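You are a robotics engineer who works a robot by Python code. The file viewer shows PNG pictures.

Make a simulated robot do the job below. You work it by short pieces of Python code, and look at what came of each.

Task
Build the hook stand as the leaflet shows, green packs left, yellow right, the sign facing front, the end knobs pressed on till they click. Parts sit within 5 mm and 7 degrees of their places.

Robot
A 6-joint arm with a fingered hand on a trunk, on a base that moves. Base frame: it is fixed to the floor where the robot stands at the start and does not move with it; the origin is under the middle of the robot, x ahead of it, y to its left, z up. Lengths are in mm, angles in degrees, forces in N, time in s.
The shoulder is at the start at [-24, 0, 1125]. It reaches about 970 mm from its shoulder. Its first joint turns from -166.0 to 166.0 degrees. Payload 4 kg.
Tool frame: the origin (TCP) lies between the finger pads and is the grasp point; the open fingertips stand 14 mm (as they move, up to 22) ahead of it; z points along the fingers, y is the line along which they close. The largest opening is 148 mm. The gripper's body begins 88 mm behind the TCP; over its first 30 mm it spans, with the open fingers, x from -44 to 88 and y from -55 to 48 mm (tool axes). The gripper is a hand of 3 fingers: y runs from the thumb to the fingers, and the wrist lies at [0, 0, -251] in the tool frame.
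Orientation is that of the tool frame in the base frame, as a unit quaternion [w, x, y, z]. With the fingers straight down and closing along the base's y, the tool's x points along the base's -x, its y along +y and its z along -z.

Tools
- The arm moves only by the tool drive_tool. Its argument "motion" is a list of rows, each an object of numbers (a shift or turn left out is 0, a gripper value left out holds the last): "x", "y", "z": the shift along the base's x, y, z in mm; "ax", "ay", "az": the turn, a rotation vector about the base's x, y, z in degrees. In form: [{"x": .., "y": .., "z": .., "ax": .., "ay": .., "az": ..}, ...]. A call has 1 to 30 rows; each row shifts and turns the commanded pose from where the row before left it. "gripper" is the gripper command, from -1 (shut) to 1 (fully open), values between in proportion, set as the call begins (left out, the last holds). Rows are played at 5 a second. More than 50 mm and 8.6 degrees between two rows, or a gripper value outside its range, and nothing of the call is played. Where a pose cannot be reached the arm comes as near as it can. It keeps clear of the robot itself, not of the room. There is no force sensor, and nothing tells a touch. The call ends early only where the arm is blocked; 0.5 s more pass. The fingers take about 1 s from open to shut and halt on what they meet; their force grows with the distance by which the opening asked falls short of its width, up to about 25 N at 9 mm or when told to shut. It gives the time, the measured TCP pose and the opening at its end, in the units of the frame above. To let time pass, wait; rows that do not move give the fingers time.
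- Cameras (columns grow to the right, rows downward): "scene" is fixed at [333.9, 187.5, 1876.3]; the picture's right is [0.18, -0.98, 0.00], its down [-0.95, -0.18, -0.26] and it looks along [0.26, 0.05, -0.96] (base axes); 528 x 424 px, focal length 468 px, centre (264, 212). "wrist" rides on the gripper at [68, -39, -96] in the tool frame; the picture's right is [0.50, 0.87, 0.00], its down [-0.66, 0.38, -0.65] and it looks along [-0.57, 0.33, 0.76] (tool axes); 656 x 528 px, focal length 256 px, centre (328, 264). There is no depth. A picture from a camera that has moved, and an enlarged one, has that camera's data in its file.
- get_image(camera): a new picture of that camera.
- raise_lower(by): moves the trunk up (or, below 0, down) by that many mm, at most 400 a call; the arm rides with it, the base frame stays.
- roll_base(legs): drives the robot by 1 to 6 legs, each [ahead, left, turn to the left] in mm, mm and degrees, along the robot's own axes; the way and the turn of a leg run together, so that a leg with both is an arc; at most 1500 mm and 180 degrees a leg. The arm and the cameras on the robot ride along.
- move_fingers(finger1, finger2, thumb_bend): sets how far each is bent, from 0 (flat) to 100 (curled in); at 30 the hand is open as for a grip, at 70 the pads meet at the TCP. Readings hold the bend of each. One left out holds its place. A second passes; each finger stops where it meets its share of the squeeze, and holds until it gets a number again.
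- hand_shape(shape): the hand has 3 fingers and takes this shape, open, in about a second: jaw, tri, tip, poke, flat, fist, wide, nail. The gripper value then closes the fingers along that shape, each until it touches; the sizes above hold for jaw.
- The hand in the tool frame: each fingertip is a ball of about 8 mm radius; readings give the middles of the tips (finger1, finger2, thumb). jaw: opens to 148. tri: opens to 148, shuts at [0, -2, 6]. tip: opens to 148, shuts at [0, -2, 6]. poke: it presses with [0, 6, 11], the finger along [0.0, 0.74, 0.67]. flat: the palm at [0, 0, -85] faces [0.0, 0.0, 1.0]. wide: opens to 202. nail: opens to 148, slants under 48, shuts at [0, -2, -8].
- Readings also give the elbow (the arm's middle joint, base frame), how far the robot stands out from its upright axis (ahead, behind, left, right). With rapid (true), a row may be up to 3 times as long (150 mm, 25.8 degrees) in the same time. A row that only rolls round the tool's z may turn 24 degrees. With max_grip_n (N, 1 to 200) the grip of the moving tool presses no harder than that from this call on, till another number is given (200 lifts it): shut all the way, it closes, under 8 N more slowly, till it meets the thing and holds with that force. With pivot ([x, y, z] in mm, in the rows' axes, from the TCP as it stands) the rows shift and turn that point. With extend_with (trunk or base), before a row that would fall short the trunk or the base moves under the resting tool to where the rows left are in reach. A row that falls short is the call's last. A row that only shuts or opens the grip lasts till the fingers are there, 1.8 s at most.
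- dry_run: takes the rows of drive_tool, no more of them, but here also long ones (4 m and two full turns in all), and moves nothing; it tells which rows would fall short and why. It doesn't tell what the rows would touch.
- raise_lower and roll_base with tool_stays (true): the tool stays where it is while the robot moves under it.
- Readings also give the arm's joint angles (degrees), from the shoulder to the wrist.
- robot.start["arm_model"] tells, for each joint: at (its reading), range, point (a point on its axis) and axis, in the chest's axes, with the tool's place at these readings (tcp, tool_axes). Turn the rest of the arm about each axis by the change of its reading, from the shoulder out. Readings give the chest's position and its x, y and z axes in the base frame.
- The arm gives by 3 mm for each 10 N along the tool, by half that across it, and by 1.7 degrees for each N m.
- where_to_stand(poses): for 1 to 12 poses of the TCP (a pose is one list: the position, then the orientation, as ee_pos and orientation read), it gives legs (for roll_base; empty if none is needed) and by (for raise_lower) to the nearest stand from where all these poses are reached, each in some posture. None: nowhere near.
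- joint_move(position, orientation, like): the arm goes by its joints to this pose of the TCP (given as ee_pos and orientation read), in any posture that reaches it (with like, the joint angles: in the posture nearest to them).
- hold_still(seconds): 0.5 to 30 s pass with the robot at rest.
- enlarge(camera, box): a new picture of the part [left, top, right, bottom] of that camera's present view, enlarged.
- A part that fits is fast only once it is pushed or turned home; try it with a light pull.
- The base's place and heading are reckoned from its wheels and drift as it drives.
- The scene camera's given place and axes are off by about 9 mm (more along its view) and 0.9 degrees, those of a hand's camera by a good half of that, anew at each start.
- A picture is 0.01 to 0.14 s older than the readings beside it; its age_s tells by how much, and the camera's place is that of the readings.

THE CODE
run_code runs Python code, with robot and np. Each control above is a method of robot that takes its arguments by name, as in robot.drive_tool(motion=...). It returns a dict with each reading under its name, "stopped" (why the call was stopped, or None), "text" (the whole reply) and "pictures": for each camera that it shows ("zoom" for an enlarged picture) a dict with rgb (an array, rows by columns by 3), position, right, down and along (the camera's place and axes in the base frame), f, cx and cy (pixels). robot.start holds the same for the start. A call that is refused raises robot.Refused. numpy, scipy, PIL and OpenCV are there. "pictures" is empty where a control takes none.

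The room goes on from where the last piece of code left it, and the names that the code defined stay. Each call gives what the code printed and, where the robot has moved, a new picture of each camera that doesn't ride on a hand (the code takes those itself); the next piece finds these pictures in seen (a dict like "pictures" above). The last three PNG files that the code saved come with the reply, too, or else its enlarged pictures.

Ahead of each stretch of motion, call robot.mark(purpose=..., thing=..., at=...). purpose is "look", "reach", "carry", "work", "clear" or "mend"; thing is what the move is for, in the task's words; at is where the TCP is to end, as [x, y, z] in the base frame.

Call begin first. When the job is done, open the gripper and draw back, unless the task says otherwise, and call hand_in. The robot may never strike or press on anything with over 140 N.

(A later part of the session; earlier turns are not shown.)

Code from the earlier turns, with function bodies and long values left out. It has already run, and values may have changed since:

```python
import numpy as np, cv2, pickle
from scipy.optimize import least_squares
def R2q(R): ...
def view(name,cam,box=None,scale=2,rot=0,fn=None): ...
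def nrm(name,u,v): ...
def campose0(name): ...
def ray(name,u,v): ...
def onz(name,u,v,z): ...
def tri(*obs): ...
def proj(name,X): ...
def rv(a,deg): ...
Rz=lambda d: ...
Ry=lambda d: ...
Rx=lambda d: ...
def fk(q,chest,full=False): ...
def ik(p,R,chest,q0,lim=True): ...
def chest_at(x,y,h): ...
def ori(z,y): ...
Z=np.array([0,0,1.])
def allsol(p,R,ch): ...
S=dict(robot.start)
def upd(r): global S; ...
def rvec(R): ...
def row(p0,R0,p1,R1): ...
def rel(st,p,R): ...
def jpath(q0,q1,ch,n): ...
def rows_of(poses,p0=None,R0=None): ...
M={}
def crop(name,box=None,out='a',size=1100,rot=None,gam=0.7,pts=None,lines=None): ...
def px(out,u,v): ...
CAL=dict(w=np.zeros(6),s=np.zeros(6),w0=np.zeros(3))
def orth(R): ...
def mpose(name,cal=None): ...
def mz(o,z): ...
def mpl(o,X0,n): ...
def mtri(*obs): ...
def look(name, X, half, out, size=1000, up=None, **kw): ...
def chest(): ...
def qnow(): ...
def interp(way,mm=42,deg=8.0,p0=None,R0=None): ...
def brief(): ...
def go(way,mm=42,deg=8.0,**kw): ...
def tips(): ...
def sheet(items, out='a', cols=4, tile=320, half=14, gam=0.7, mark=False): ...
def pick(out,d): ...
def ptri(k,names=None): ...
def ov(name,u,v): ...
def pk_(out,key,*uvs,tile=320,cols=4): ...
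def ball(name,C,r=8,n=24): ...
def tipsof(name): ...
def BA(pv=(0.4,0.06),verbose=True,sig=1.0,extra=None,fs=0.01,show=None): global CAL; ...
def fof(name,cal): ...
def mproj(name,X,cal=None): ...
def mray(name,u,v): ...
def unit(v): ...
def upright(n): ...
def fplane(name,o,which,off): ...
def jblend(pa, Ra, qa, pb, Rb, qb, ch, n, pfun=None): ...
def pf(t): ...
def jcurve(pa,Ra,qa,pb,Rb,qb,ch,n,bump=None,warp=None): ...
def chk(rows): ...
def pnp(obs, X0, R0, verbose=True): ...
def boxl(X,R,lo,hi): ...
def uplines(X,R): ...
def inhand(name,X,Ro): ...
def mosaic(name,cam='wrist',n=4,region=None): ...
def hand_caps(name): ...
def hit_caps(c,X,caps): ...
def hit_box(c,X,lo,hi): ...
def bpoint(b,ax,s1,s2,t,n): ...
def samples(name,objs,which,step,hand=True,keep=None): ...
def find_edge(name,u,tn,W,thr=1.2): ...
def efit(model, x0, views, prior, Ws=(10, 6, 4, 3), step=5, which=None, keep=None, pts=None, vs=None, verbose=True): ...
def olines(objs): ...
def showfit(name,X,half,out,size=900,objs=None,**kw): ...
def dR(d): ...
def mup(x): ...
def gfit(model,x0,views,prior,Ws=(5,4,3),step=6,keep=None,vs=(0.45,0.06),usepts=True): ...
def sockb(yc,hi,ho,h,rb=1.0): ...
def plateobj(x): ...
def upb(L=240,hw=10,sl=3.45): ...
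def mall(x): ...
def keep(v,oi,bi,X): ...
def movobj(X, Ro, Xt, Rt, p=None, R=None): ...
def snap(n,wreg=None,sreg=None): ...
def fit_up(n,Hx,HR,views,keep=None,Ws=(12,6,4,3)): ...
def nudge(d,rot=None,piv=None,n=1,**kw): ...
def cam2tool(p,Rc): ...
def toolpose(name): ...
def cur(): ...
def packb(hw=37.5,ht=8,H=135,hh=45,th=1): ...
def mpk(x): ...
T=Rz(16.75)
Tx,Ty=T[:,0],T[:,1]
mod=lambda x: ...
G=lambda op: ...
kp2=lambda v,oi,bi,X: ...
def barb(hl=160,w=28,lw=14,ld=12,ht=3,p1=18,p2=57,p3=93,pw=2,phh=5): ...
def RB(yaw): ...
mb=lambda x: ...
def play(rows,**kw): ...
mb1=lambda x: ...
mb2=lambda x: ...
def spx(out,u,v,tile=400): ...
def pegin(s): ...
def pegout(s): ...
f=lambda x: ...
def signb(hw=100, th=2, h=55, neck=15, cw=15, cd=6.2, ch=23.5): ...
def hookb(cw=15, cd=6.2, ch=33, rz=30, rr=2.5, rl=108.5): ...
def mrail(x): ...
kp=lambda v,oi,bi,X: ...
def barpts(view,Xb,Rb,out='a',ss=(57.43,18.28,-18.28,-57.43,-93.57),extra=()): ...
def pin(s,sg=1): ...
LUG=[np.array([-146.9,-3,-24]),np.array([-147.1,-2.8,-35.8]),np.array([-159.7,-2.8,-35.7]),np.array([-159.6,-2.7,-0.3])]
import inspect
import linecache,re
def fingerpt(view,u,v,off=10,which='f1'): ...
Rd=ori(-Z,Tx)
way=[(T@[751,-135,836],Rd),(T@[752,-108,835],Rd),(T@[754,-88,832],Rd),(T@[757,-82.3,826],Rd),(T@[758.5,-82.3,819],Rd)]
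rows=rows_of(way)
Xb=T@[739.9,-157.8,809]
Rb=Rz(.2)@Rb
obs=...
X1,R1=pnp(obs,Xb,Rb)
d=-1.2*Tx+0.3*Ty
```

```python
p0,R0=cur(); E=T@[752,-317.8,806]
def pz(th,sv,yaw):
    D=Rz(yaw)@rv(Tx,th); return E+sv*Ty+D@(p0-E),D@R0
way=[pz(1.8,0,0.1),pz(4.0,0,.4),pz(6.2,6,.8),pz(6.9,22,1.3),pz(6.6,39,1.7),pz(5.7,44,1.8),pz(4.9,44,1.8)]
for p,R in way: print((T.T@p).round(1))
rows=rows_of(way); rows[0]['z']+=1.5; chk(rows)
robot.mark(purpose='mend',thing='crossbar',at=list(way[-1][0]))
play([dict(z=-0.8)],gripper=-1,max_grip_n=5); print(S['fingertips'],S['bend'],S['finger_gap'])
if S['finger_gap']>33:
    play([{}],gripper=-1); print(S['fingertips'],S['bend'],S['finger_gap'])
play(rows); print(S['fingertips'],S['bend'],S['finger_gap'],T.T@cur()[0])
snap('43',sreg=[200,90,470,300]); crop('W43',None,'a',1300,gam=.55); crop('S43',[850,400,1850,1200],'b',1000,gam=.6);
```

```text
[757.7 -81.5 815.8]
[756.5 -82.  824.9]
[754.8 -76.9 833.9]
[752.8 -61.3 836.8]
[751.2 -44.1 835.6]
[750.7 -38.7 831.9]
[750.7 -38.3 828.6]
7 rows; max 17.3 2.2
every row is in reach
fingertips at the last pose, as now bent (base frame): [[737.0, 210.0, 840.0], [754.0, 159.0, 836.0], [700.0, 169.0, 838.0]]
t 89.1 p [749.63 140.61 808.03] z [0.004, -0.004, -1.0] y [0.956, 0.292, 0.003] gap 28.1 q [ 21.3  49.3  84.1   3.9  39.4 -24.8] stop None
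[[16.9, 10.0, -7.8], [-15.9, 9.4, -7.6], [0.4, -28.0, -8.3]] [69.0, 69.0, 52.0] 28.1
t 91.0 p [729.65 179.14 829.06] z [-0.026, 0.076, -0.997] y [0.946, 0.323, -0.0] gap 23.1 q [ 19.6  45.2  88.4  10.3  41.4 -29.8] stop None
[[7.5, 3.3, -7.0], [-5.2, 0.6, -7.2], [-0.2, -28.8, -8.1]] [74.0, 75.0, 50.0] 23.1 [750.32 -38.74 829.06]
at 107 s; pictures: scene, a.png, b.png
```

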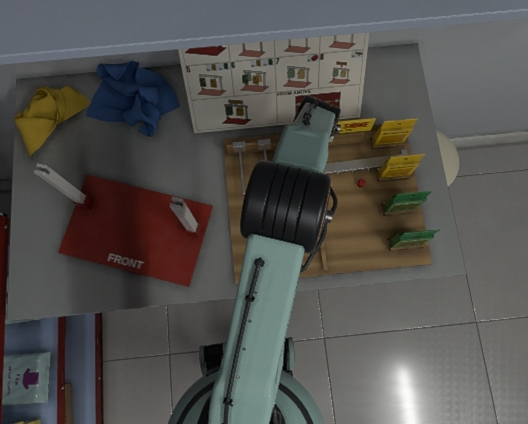

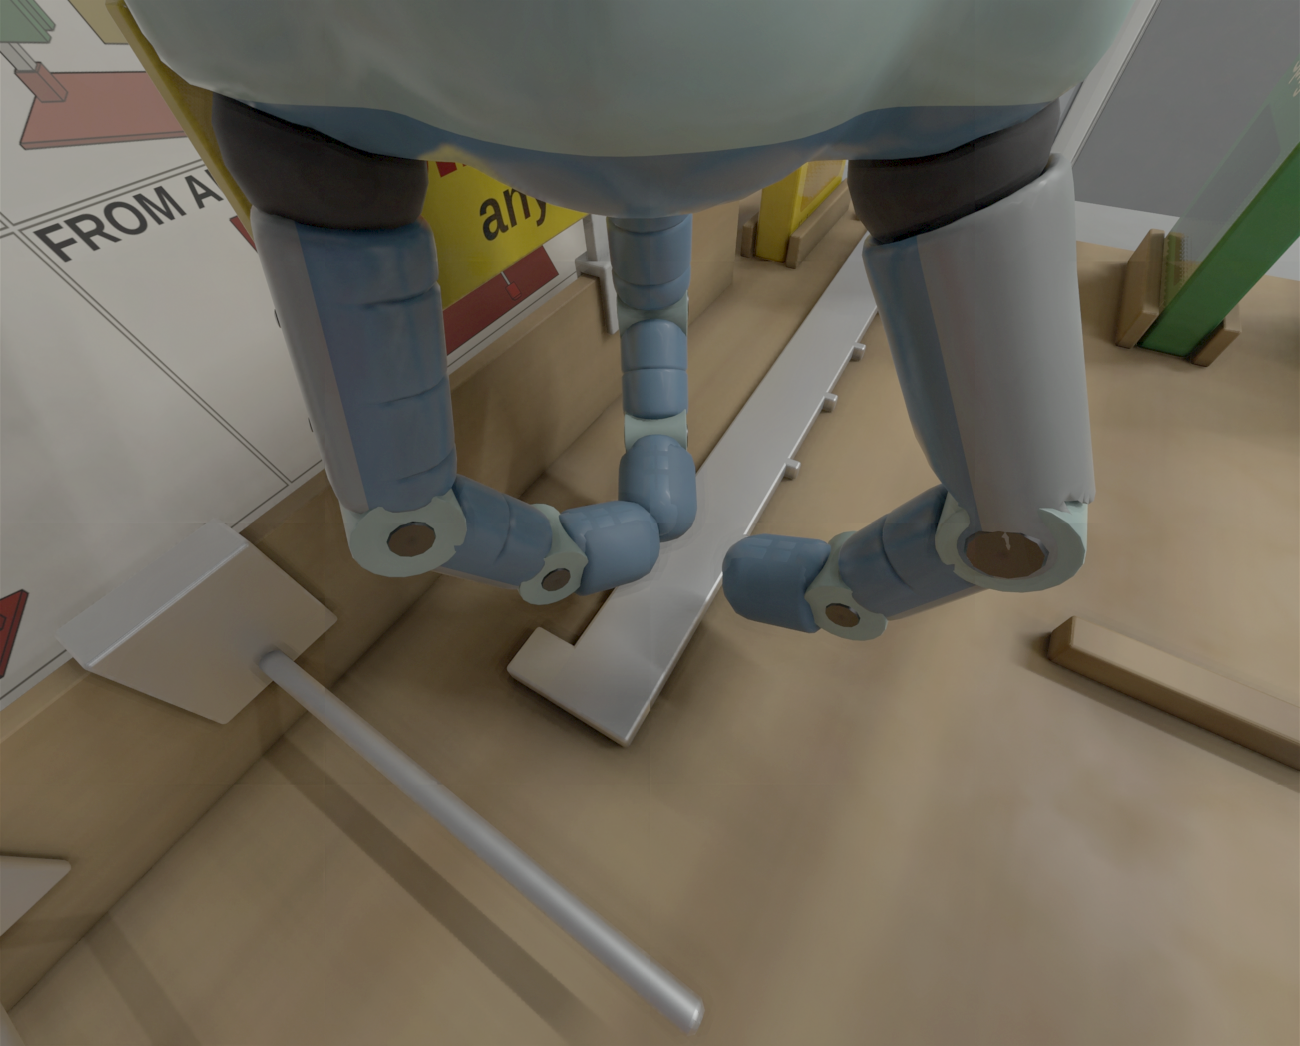

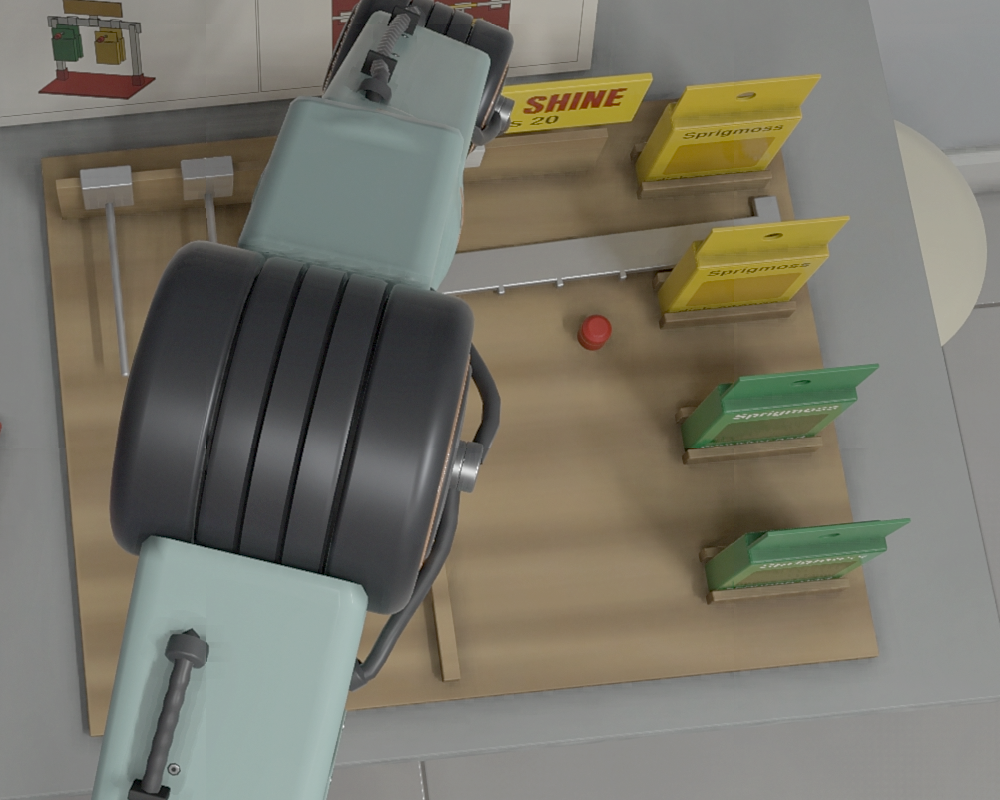

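```python
for k in [k for k in M if k[0]=='W' and k[1:].isdigit() and int(k[1:])<27]:
    s=M[k]['S']; p,R=toolpose(k)
    print(k,s['time'],(T.T@p).round(1),s.get('bend'),s['finger_gap'],s['fingertips'])
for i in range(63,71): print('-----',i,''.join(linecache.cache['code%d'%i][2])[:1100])
```

```text
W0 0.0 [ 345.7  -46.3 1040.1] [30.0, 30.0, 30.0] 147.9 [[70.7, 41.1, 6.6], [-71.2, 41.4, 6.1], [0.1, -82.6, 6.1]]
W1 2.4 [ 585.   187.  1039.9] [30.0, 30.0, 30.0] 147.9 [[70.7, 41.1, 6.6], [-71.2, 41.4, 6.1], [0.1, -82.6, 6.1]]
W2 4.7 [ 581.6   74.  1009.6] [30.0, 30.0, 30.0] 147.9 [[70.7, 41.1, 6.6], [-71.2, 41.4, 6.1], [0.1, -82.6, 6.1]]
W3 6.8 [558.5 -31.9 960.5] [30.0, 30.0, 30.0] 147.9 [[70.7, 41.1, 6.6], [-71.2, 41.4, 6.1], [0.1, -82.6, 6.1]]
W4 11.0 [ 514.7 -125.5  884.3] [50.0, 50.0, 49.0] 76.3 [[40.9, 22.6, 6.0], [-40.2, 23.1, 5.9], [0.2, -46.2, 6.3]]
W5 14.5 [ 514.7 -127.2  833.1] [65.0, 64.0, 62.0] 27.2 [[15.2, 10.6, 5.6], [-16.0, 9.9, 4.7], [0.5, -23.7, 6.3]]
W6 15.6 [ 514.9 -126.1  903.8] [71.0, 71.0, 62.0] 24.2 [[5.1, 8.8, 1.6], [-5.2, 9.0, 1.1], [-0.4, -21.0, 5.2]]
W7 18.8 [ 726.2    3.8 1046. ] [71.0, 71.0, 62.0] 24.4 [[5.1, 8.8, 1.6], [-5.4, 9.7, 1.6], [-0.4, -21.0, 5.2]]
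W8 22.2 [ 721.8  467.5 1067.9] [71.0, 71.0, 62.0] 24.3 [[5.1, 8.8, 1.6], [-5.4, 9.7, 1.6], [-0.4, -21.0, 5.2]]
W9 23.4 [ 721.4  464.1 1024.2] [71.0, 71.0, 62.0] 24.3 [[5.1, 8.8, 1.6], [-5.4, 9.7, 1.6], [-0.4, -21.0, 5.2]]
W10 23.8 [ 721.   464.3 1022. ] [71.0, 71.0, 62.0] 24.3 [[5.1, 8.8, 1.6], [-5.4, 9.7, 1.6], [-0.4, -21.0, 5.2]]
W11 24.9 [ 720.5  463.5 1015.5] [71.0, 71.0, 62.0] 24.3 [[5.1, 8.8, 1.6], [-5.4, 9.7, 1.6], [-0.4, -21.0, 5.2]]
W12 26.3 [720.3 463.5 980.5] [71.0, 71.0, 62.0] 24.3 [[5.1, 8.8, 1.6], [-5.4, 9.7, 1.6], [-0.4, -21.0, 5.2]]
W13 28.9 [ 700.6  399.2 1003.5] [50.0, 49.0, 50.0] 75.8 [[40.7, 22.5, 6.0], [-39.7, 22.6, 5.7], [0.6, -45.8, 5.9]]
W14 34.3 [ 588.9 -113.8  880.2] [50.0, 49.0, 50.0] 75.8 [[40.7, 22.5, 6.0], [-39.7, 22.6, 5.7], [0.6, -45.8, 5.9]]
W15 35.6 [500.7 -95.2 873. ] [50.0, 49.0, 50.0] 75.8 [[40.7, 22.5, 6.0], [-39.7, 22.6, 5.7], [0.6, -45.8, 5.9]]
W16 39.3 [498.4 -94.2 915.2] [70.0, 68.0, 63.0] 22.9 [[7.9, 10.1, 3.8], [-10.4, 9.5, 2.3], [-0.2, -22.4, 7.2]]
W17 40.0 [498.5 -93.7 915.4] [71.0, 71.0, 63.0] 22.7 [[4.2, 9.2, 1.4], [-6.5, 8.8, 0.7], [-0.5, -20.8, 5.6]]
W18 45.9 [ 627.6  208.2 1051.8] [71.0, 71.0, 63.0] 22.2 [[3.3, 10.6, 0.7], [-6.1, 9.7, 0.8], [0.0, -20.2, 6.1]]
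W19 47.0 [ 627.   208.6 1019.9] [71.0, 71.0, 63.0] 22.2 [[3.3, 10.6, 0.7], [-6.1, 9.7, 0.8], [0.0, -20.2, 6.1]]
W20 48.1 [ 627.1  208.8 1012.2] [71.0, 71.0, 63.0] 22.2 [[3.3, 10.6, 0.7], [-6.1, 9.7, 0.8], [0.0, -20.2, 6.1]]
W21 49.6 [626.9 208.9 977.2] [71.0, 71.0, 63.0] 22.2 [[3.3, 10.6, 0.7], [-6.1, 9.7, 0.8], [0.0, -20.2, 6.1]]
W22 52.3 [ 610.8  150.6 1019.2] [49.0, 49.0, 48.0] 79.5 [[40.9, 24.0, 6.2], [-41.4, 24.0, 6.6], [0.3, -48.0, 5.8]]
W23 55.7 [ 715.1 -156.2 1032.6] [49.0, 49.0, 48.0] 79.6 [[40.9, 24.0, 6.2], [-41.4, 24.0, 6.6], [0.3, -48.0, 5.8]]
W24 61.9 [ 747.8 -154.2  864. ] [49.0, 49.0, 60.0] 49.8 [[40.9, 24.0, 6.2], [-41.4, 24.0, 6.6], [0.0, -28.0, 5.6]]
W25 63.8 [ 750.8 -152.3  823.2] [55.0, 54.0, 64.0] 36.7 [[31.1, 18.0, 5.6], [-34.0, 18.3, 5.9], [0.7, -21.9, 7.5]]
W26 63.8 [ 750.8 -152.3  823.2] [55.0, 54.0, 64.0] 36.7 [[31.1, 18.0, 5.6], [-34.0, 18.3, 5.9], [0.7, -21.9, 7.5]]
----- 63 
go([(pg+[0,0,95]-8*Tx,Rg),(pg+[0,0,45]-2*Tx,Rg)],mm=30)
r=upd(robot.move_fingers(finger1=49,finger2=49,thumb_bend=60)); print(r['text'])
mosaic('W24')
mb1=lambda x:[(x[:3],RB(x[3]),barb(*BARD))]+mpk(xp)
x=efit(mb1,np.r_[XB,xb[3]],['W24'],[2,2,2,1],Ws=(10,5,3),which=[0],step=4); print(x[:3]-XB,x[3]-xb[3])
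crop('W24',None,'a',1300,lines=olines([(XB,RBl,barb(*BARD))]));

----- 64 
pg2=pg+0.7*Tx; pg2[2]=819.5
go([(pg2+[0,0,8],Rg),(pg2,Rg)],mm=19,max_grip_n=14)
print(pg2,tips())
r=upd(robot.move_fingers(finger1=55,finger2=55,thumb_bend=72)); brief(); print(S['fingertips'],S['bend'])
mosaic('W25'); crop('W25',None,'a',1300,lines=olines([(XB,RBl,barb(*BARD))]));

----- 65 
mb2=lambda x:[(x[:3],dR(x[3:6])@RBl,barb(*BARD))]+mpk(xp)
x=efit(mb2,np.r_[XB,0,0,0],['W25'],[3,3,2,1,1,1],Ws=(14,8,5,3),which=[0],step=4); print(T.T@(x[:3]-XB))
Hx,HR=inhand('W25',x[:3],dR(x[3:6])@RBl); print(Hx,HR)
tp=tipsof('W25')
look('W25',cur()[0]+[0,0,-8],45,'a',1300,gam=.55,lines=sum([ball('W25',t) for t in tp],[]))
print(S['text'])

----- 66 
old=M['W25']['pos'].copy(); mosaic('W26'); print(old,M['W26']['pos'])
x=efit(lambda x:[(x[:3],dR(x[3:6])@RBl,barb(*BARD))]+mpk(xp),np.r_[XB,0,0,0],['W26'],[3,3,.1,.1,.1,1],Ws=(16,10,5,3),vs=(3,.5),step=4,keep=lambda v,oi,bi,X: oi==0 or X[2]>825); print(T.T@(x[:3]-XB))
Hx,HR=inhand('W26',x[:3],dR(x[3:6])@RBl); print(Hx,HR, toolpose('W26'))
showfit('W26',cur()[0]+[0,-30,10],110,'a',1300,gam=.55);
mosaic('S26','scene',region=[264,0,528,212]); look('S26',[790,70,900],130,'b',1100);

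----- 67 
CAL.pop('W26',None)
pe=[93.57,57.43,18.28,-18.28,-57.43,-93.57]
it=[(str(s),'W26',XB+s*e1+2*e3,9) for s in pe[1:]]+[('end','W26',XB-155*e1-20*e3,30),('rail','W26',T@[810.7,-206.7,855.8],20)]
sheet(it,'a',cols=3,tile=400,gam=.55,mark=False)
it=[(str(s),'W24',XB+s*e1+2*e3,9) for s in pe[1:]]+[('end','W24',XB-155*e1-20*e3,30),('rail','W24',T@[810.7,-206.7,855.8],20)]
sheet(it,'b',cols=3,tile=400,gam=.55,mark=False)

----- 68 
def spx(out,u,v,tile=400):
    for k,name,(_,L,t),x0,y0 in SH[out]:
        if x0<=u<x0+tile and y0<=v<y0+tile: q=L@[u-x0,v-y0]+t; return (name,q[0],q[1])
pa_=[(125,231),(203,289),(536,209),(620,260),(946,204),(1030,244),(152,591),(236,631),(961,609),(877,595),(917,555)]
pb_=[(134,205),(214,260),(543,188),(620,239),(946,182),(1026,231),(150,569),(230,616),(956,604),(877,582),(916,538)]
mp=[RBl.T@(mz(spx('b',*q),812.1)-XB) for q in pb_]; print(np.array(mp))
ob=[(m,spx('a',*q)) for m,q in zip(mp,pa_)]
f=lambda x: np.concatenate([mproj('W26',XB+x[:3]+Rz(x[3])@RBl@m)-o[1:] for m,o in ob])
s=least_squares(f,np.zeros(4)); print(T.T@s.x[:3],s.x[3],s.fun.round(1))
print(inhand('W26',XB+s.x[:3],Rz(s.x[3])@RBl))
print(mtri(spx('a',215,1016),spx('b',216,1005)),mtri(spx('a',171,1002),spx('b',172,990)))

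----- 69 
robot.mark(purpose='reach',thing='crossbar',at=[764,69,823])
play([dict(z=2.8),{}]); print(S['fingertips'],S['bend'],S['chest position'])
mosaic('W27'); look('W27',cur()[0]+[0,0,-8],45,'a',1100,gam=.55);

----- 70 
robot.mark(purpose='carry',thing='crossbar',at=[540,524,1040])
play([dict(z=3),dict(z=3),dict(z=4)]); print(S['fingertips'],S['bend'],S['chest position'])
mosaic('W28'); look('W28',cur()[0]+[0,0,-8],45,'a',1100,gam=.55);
at 107 s; pictures: none, as the robot has not moved
```

```python
pts3=[X1+R1@m for m in [pin(93.57),pin(57.43),pin(18.28),pin(-18.28),np.array([146.9,-3,-24]),np.array([159.5,-3,-.5])]]
pts3+= [mz(ov('W41',1141,776),818),mz(ov('W41',545,390),836)]
print([(T.T@x).round(1) for x in pts3])
sheet([(str(i),'W41',x,6) for i,x in enumerate(pts3)],'a',cols=4,tile=300,gam=.55)
sheet([(str(i),'W42',x,6) for i,x in enumerate(pts3)],'b',cols=4,tile=300,gam=.55)
```

```text
[array([740.1, -62.8, 811.8]), array([740.4, -98.9, 811.5]), array([ 740.8, -138.1,  811.2]), array([ 741.1, -174.6,  810.9]), array([762.9, -10.5, 813. ]), array([739.3,   1.8, 812.4]), array([651.5, -79.3, 818. ]), array([ 805.7, -102.5,  836. ])]
at 107 s; pictures: a.png, b.png
```

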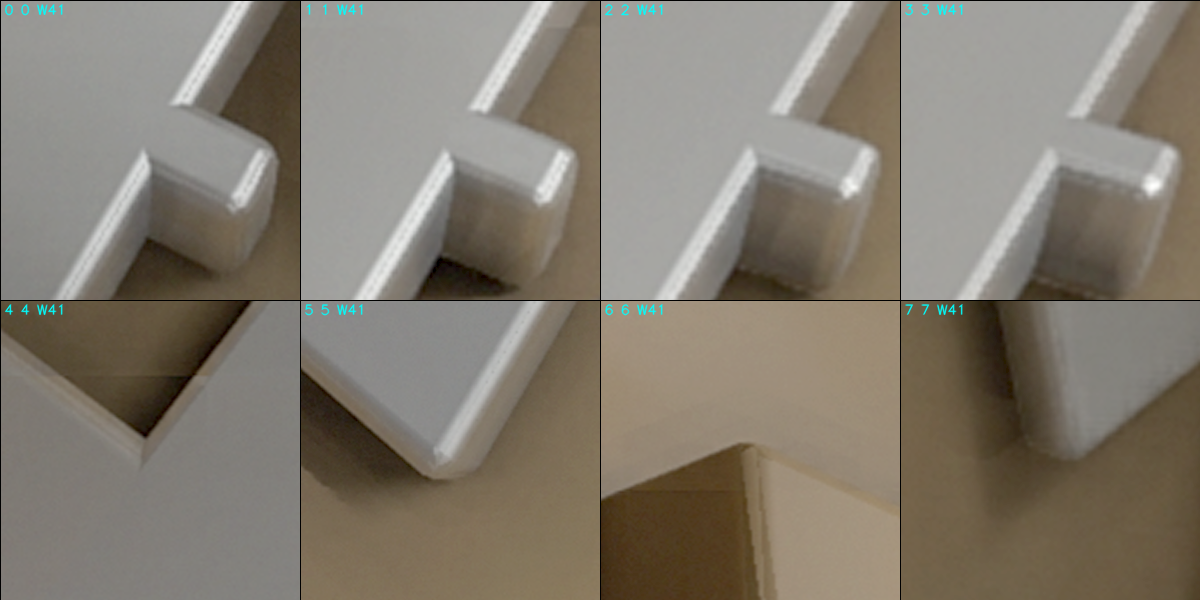

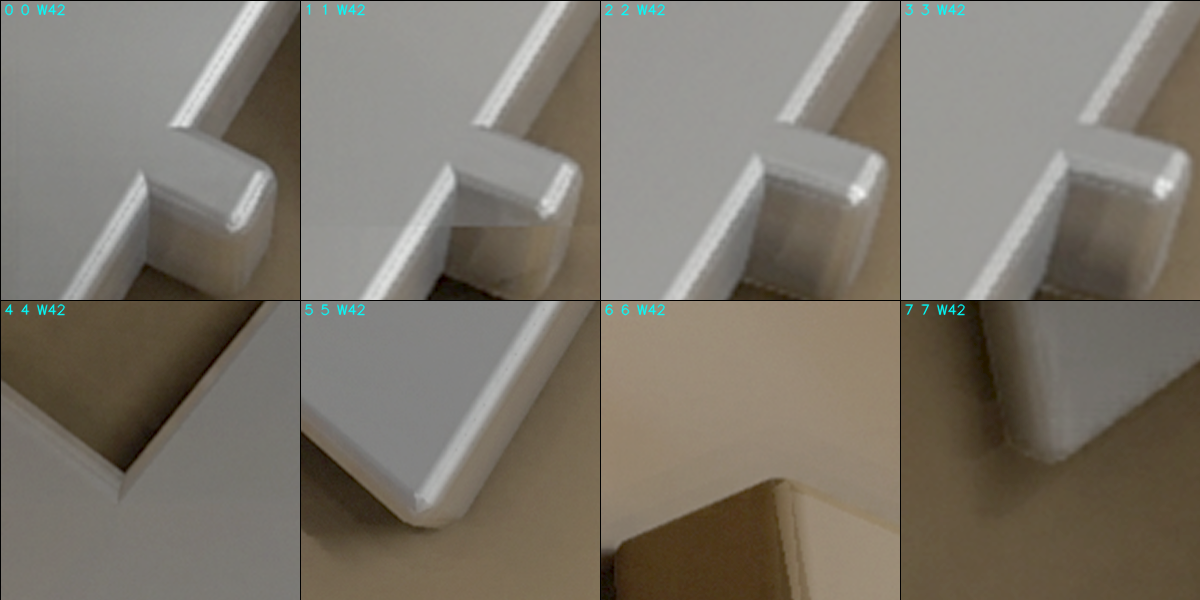

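```python
A_=[(146,151),(447,151),(751,147),(1053,146),(141,468),(441,457),(752,445),(1070,458)]
B_=[(142,172),(451,165),(758,154),(1063,149),(120,499),(421,500),(780,481),(1052,461)]
zs=[812]*6+[821,836.3]
P3=[mz(spx('a',*a,tile=300),z) for a,z in zip(A_,zs)]; ob=[spx('b',*b,tile=300) for b in B_]
def f(x):
    c=dict(CAL); c['W42']=x
    return np.r_[np.concatenate([mproj('W42',X,c)-o[1:] for X,o in zip(P3,ob)]),x[3:]/.3]
s=least_squares(f,np.zeros(6)); print(s.x,s.fun.round(1)); CAL['W42']=s.x
print(T.T@(toolpose('W42')[0]-toolpose('W41')[0]),rvec(toolpose('W42')[1]@toolpose('W41')[1].T))
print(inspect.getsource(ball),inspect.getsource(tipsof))
tp=tipsof('W42'); print(tp)
look('W42',toolpose('W42')[0]+Z*5,48,'a',1300,gam=.55,lines=sum([ball('W42',t) for t in tp],[]));
```

```text
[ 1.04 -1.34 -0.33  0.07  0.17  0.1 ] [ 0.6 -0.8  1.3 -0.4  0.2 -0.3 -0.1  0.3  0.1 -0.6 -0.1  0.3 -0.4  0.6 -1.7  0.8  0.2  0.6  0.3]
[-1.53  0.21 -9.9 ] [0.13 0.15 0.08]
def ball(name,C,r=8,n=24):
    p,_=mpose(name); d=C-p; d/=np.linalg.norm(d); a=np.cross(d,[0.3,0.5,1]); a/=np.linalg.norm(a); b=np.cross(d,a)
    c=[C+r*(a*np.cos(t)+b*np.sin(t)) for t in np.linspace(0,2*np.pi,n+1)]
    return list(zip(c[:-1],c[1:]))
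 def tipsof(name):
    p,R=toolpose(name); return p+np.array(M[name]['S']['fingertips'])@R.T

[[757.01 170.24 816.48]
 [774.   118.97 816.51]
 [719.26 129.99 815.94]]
at 107 s; pictures: a.png
```

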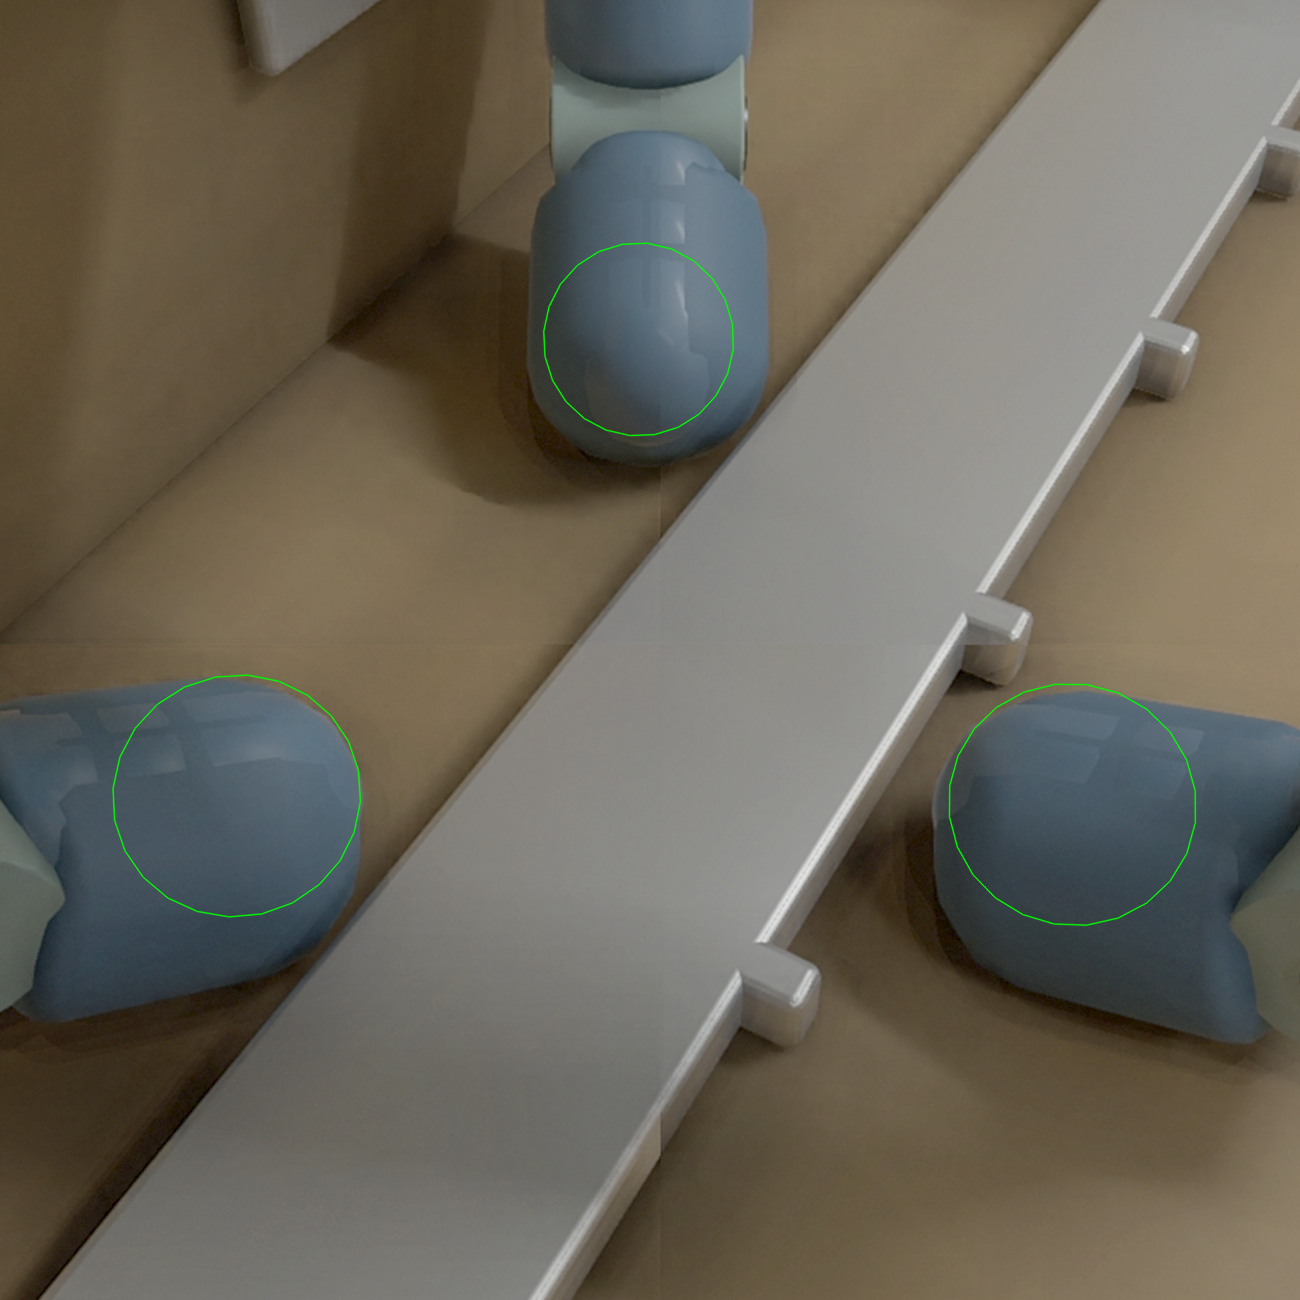

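```python
print(S['fingertips'],S['finger_gap'])
obs=[(np.array([146.9,-3,-24]),ov('W43',574,646)),(np.array([147.3,-3,-35.6]),ov('W43',540,628)),(np.array([159.7,-3,-35.6]),ov('W43',508,669)),(np.array([159.5,-3,-.5]),ov('W43',627,741)),(pin(57.43),ov('W43',785,467)),(pin(18.28),ov('W43',823,401)),(pin(-18.28),ov('W43',852,349))]
for m,o in obs: print(m,(T.T@mz(o,812)).round(1))
sheet([(str(s),'S43',T@[738,-157+s,812],12) for s in (18.3,-18.3,-57.4,-93.6)]+[('lug','S43',T@[770,-311,812],14)],'a',cols=3,tile=400,gam=.6)
# static points in the earlier tries
SP=[T@[804.7,-131.8,836.3],T@[810.7,-206.7,855.8],T@[786,-234,821],T@[638,-234,821]]
sheet([(k,k,x,10) for k in ('W26','W27','W28') for x in SP],'b',cols=4,tile=300,gam=.55)
sheet([(k,k,x,10) for k in ('W37','W38','W39','W40') for x in SP],'c',cols=4,tile=300,gam=.55)
```

```text
[[7.5, 3.3, -7.0], [-5.2, 0.6, -7.2], [-0.2, -28.8, -8.1]] 23.1
[146.9  -3.  -24. ] [755.2  -9.1 812. ]
[147.3  -3.  -35.6] [766.3  -8.4 812. ]
[159.7  -3.  -35.6] [766.1   4.8 812. ]
[159.5  -3.   -0.5] [730.1   3.3 812. ]
[58.73 -3.   -0.7 ] [733.3 -96.1 812. ]
[19.58 -3.   -0.7 ] [ 734.5 -134.   812. ]
[-16.98  -3.    -0.7 ] [ 736.  -170.2  812. ]
at 107 s; pictures: a.png, b.png, c.png
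```

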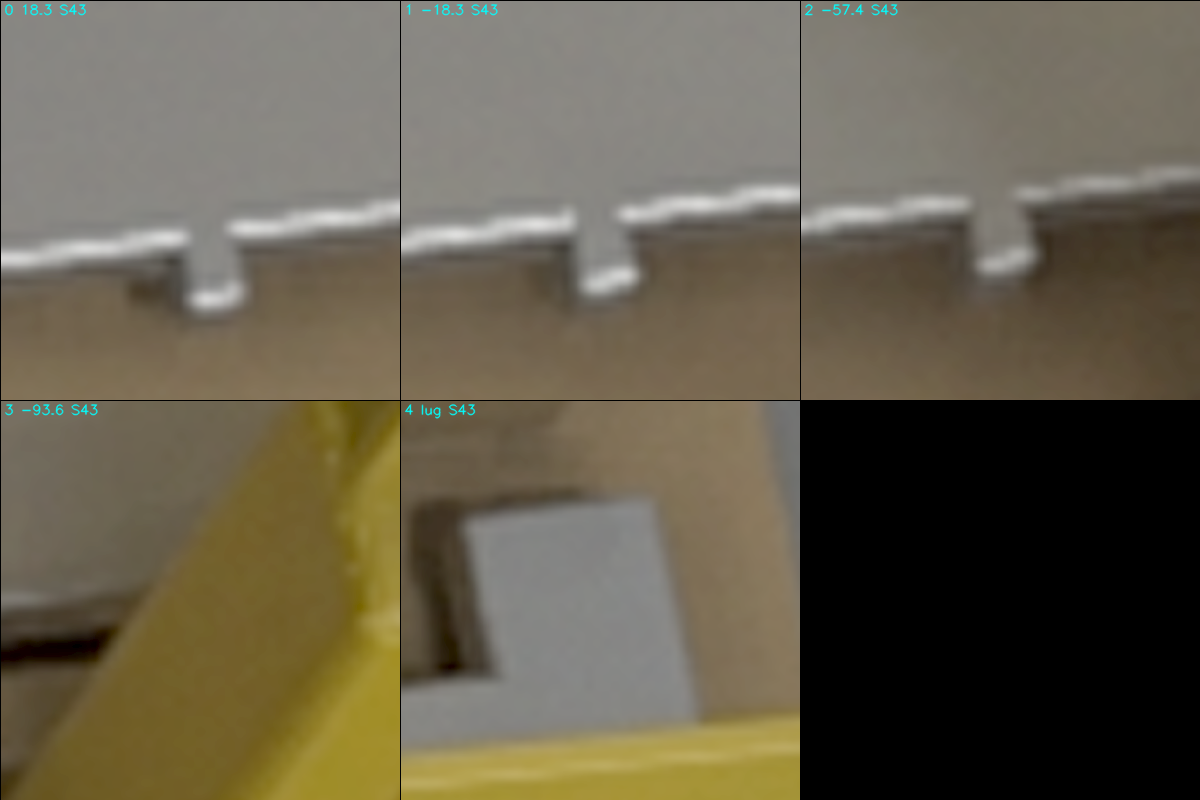

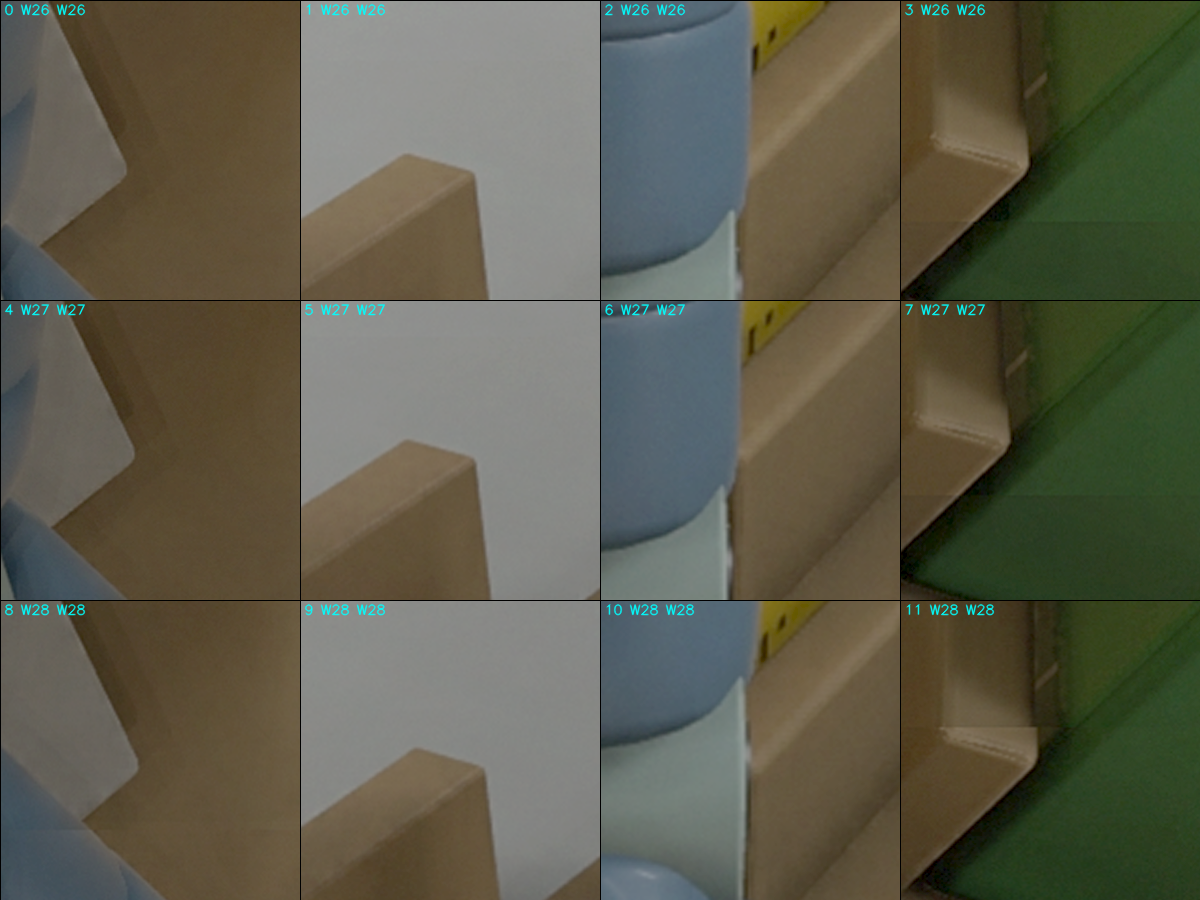

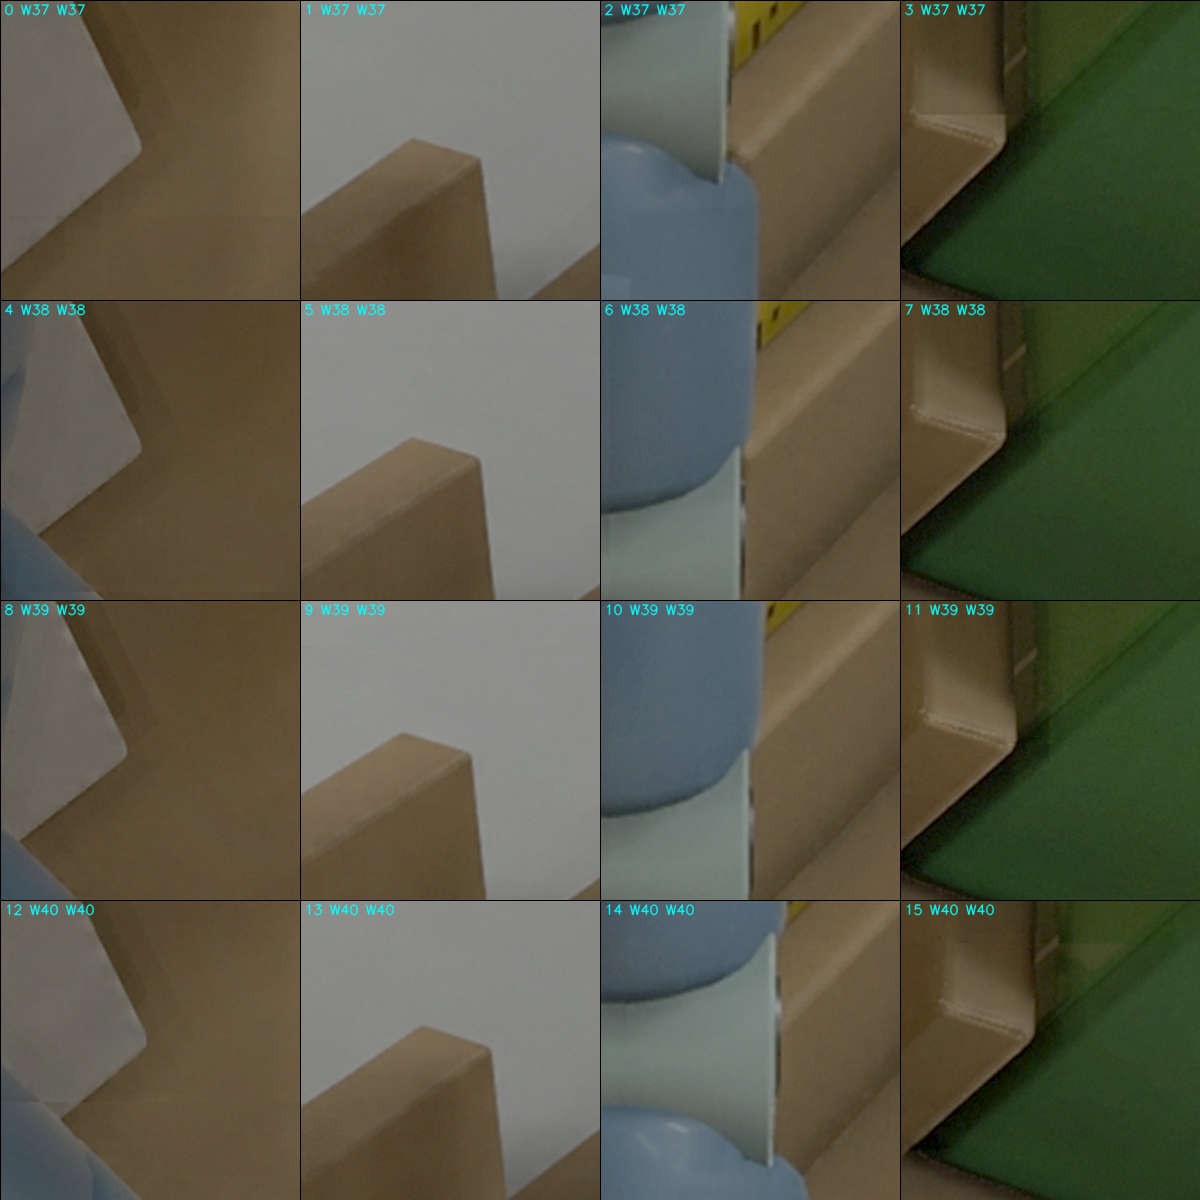

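```python
PKS=dict(W26=('b',[(125,174),(474,174),(1027,167)]),W27=('b',[(133,457),(474,459),(1008,446)]),W28=('b',[(137,769),(484,769),(1035,764)]),
 W37=('c',[(140,150),(480,159),(1003,146)]),W38=('c',[(140,450),(479,458),(1003,440)]),W39=('c',[(126,752),(470,753),(1014,744)]),W40=('c',[(145,1043),(490,1048),(1032,1037)]))
OB={k:[spx(o,*q,tile=300) for q in qs] for k,(o,qs) in PKS.items()}
P3=[mz(o,z) for o,z in zip(OB['W37'],[836.3,855.8,821])]
for k in OB:
    CAL.pop(k,None)
    def f(x):
        c=dict(CAL); c[k]=x
        return np.r_[np.concatenate([mproj(k,X,c)-o[1:] for X,o in zip(P3,OB[k])]),x[3:]/.3]
    s=least_squares(f,np.zeros(6)); r0=T.T@toolpose(k)[0]; CAL[k]=s.x
    print(k,r0,T.T@toolpose(k)[0],s.x[3:],np.abs(s.fun).max().round(1))
obs=[(pin(18.28),spx('a',188,237)),(pin(18.28,-1),spx('a',229,230)),(pin(-18.28),spx('a',577,219)),(pin(-18.28,-1),spx('a',617,214)),(pin(-57.43),spx('a',972,203)),(LUG[0],spx('a',497,678)),(LUG[1],spx('a',465,521)),(LUG[2],spx('a',651,498))]
for m,o in obs: print(m,(T.T@mz(o,812)).round(1))
```

```text
W26 [ 750.84 -152.28  823.18] [ 751.94 -154.41  822.89] [-0.05 -0.16 -0.04] 0.5
W27 [ 752.14 -153.85  823.52] [ 752.37 -154.48  823.29] [ 0.06 -0.03 -0.12] 0.4
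W28 [ 750.84 -152.88  832.8 ] [ 752.35 -154.39  832.35] [ 0.01 -0.08 -0.02] 0.3
W37 [ 750.99 -152.89  833.98] [ 751.03 -153.64  833.29] [ 0.04 -0.01 -0.05] 0.2
W38 [ 750.87 -156.15  823.72] [ 751.41 -157.5   823.09] [ 0.04 -0.06 -0.11] 0.4
W39 [ 750.51 -156.16  823.8 ] [ 750.66 -157.05  823.  ] [ 0.02 -0.04 -0.08] 0.3
W40 [ 749.73 -156.72  834.39] [ 750.65 -156.57  833.2 ] [-0.03 -0.09 -0.04] 0.3
[19.58 -3.   -0.7 ] [ 735.7 -137.7  812. ]
[16.98 -3.   -0.7 ] [ 735.9 -140.2  812. ]
[-16.98  -3.    -0.7 ] [ 736.9 -173.7  812. ]
[-19.58  -3.    -0.7 ] [ 737.  -176.2  812. ]
[-56.13  -3.    -0.7 ] [ 738.  -212.7  812. ]
[-146.9   -3.   -24. ] [ 764.9 -302.8  812. ]
[-147.1   -2.8  -35.8] [ 776.8 -302.6  812. ]
[-159.7   -2.8  -35.7] [ 777.2 -315.9  812. ]
at 107 s; pictures: none, as the robot has not moved
```

```python
Xb=T@[735.7,-157.0,809]; Rb=Rz(2.0)@np.c_[Ty,-Z,-Tx]; b1,b2,b3=Rb.T
Rd=ori(-Z,-b3); pg=Xb+75.5*b1-18.2*b3
robot.mark(purpose='mend',thing='crossbar',at=[pg[0],pg[1],808])
p0,R0=cur()
at=lambda z,s=0:(np.r_[(pg+s*b1)[:2],z])
way=[(at(829,26),dR(0.55*rvec(R0@Rd.T))@Rd),(at(827,8),dR(0.15*rvec(R0@Rd.T))@Rd),(at(823),Rd),(at(818),Rd)]
play(rows_of(way),gripper=G(54),max_grip_n=12); print(S['fingertips'],T.T@cur()[0])
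snap('44')
sheet([(str(s),'W44',Xb+Rb@pin(s),7) for s in (93.57,57.43,18.28,-18.28)]+[('lug','W44',Xb+Rb@[146.9,-3,-24],7),('end','W44',Xb+Rb@[159.5,-3,-.5],7),('rib','W44',pts3[6],7),('clip','W44',pts3[7],7)],'a',cols=4,tile=300,gam=.55)
crop('W44',None,'b',1000,gam=.55);
```

```text
t 109.1 p [743.78 140.26 818.46] z [-0.0, 0.003, -1.0] y [0.946, 0.324, 0.001] gap 53.7 q [ 21.6  47.5  85.9   4.5  39.7 -27.4] stop None
[[29.6, 16.7, -4.1], [-30.1, 17.3, -4.4], [0.2, -34.3, -5.5]] [752.65 -80.05 818.46]
at 109 s; pictures: scene, a.png, b.png
```

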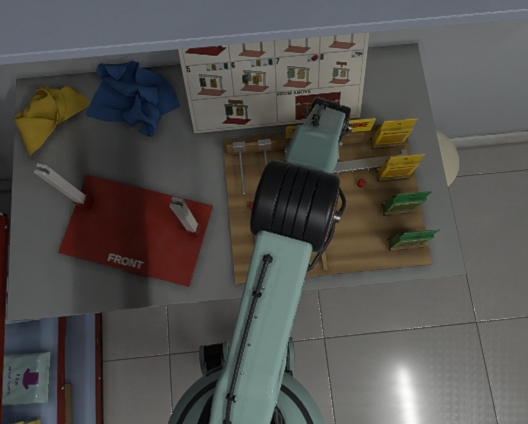

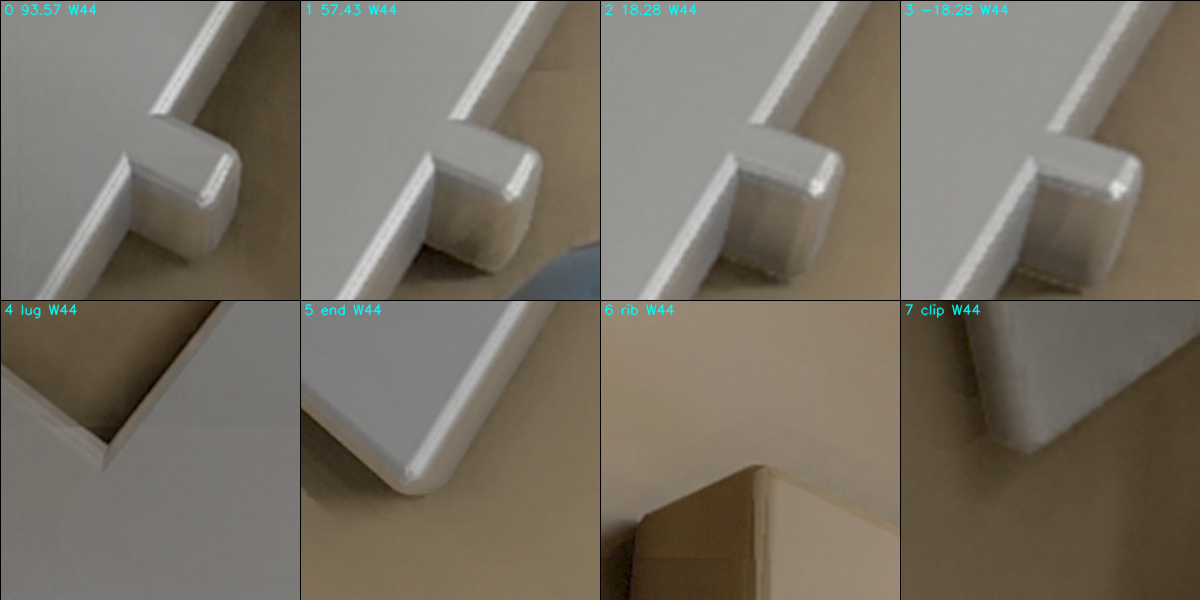

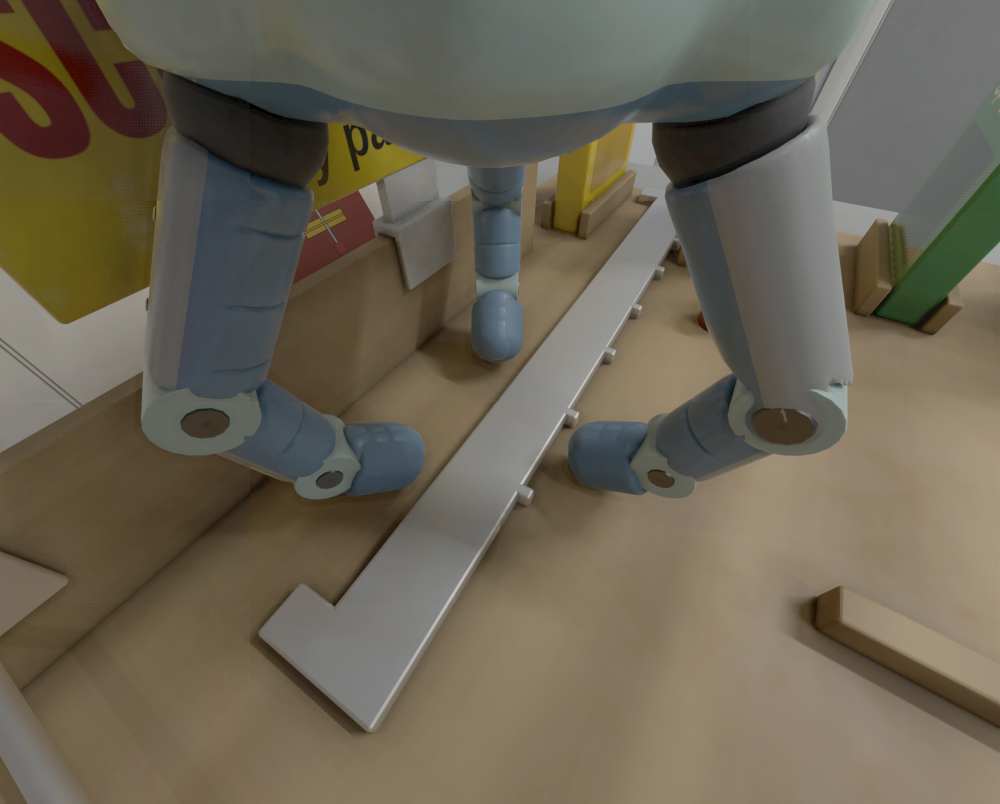

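```python
MPT=[pin(93.57),pin(57.43),pin(18.28),pin(-18.28),np.array([146.5,-3,-23.6]),np.array([159.4,-3,-.6])]
def barfit(view,obs,X0,R0,tilt=False):
    # bar pose seen from a view; tilt about its long axis and pitch held unless asked
    def f(x):
        R=dR(x[3:])@R0
        return np.r_[np.concatenate([mproj(o[0],X0+x[:3]+R@m)-o[1:] for m,o in obs]),(0 if tilt else 1)*x[3:5]/.12]
    s=least_squares(f,np.zeros(6)); X,R=X0+s.x[:3],dR(s.x[3:])@R0
    h,HR=inhand(view,X,R); print('res',np.abs(s.fun).max().round(1),'tray',T.T@X,'in hand',h,rvec(HR@np.array([[1,0,0],[0,0,-1],[0,1,0]]).T))
    return X,R
pk=[(125,155),(430,153),(733,153),(1031,158),(104,470),(408,475)]
X4,R4=barfit('W44',[(m,spx('a',*q,tile=300)) for m,q in zip(MPT,pk)],Xb,Rb)
h,HR=inhand('W44',X4,R4); hg=h+HR@[75.5,0,0]; print('grip point in hand',hg)
p,R=cur(); d=R@np.array([hg[0],hg[1]+18.2,0]); print(d)
dz=hg[2]+0.6+2.5   # bar middle 0.6 behind the TCP was the earlier height
print(dz)
play([dict(x=d[0],y=d[1],z=-3),dict(z=-3),dict(z=-2.5),dict(z=-2),dict(z=-(dz-10.5)),{}],gripper=G(47)); print(S['fingertips'],S['bend'],S['finger_gap'],T.T@cur()[0])
snap('45')
sheet([(str(s),'W45',Xb+Rb@pin(s),7) for s in (93.57,57.43,18.28,-18.28)]+[('lug','W45',Xb+Rb@[146.9,-3,-24],7),('end','W45',Xb+Rb@[159.5,-3,-.5],7)],'a',cols=4,tile=300,gam=.55)
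look('W45',toolpose('W45')[0]+Z*5,48,'b',1000,gam=.55);
```

```text
res 4.8 tray [ 736.12 -155.22  809.92] in hand [-74.52 -19.35   8.34] [-0.01  0.14  0.21]
grip point in hand [  0.98 -19.08   8.16]
[-1.15  0.65  0.  ]
11.256919875650636
t 110.4 p [742.47 140.52 807.38] z [-0.0, 0.0, -1.0] y [0.946, 0.324, -0.0] gap 47.8 q [ 21.5  48.5  86.1   4.6  38.5 -27.4] stop None
[[27.1, 16.3, -8.4], [-26.3, 15.4, -8.2], [0.4, -31.7, -8.1]] [61.0, 61.0, 49.0] 47.8 [751.47 -79.42 807.38]
at 110 s; pictures: scene, a.png, b.png
```

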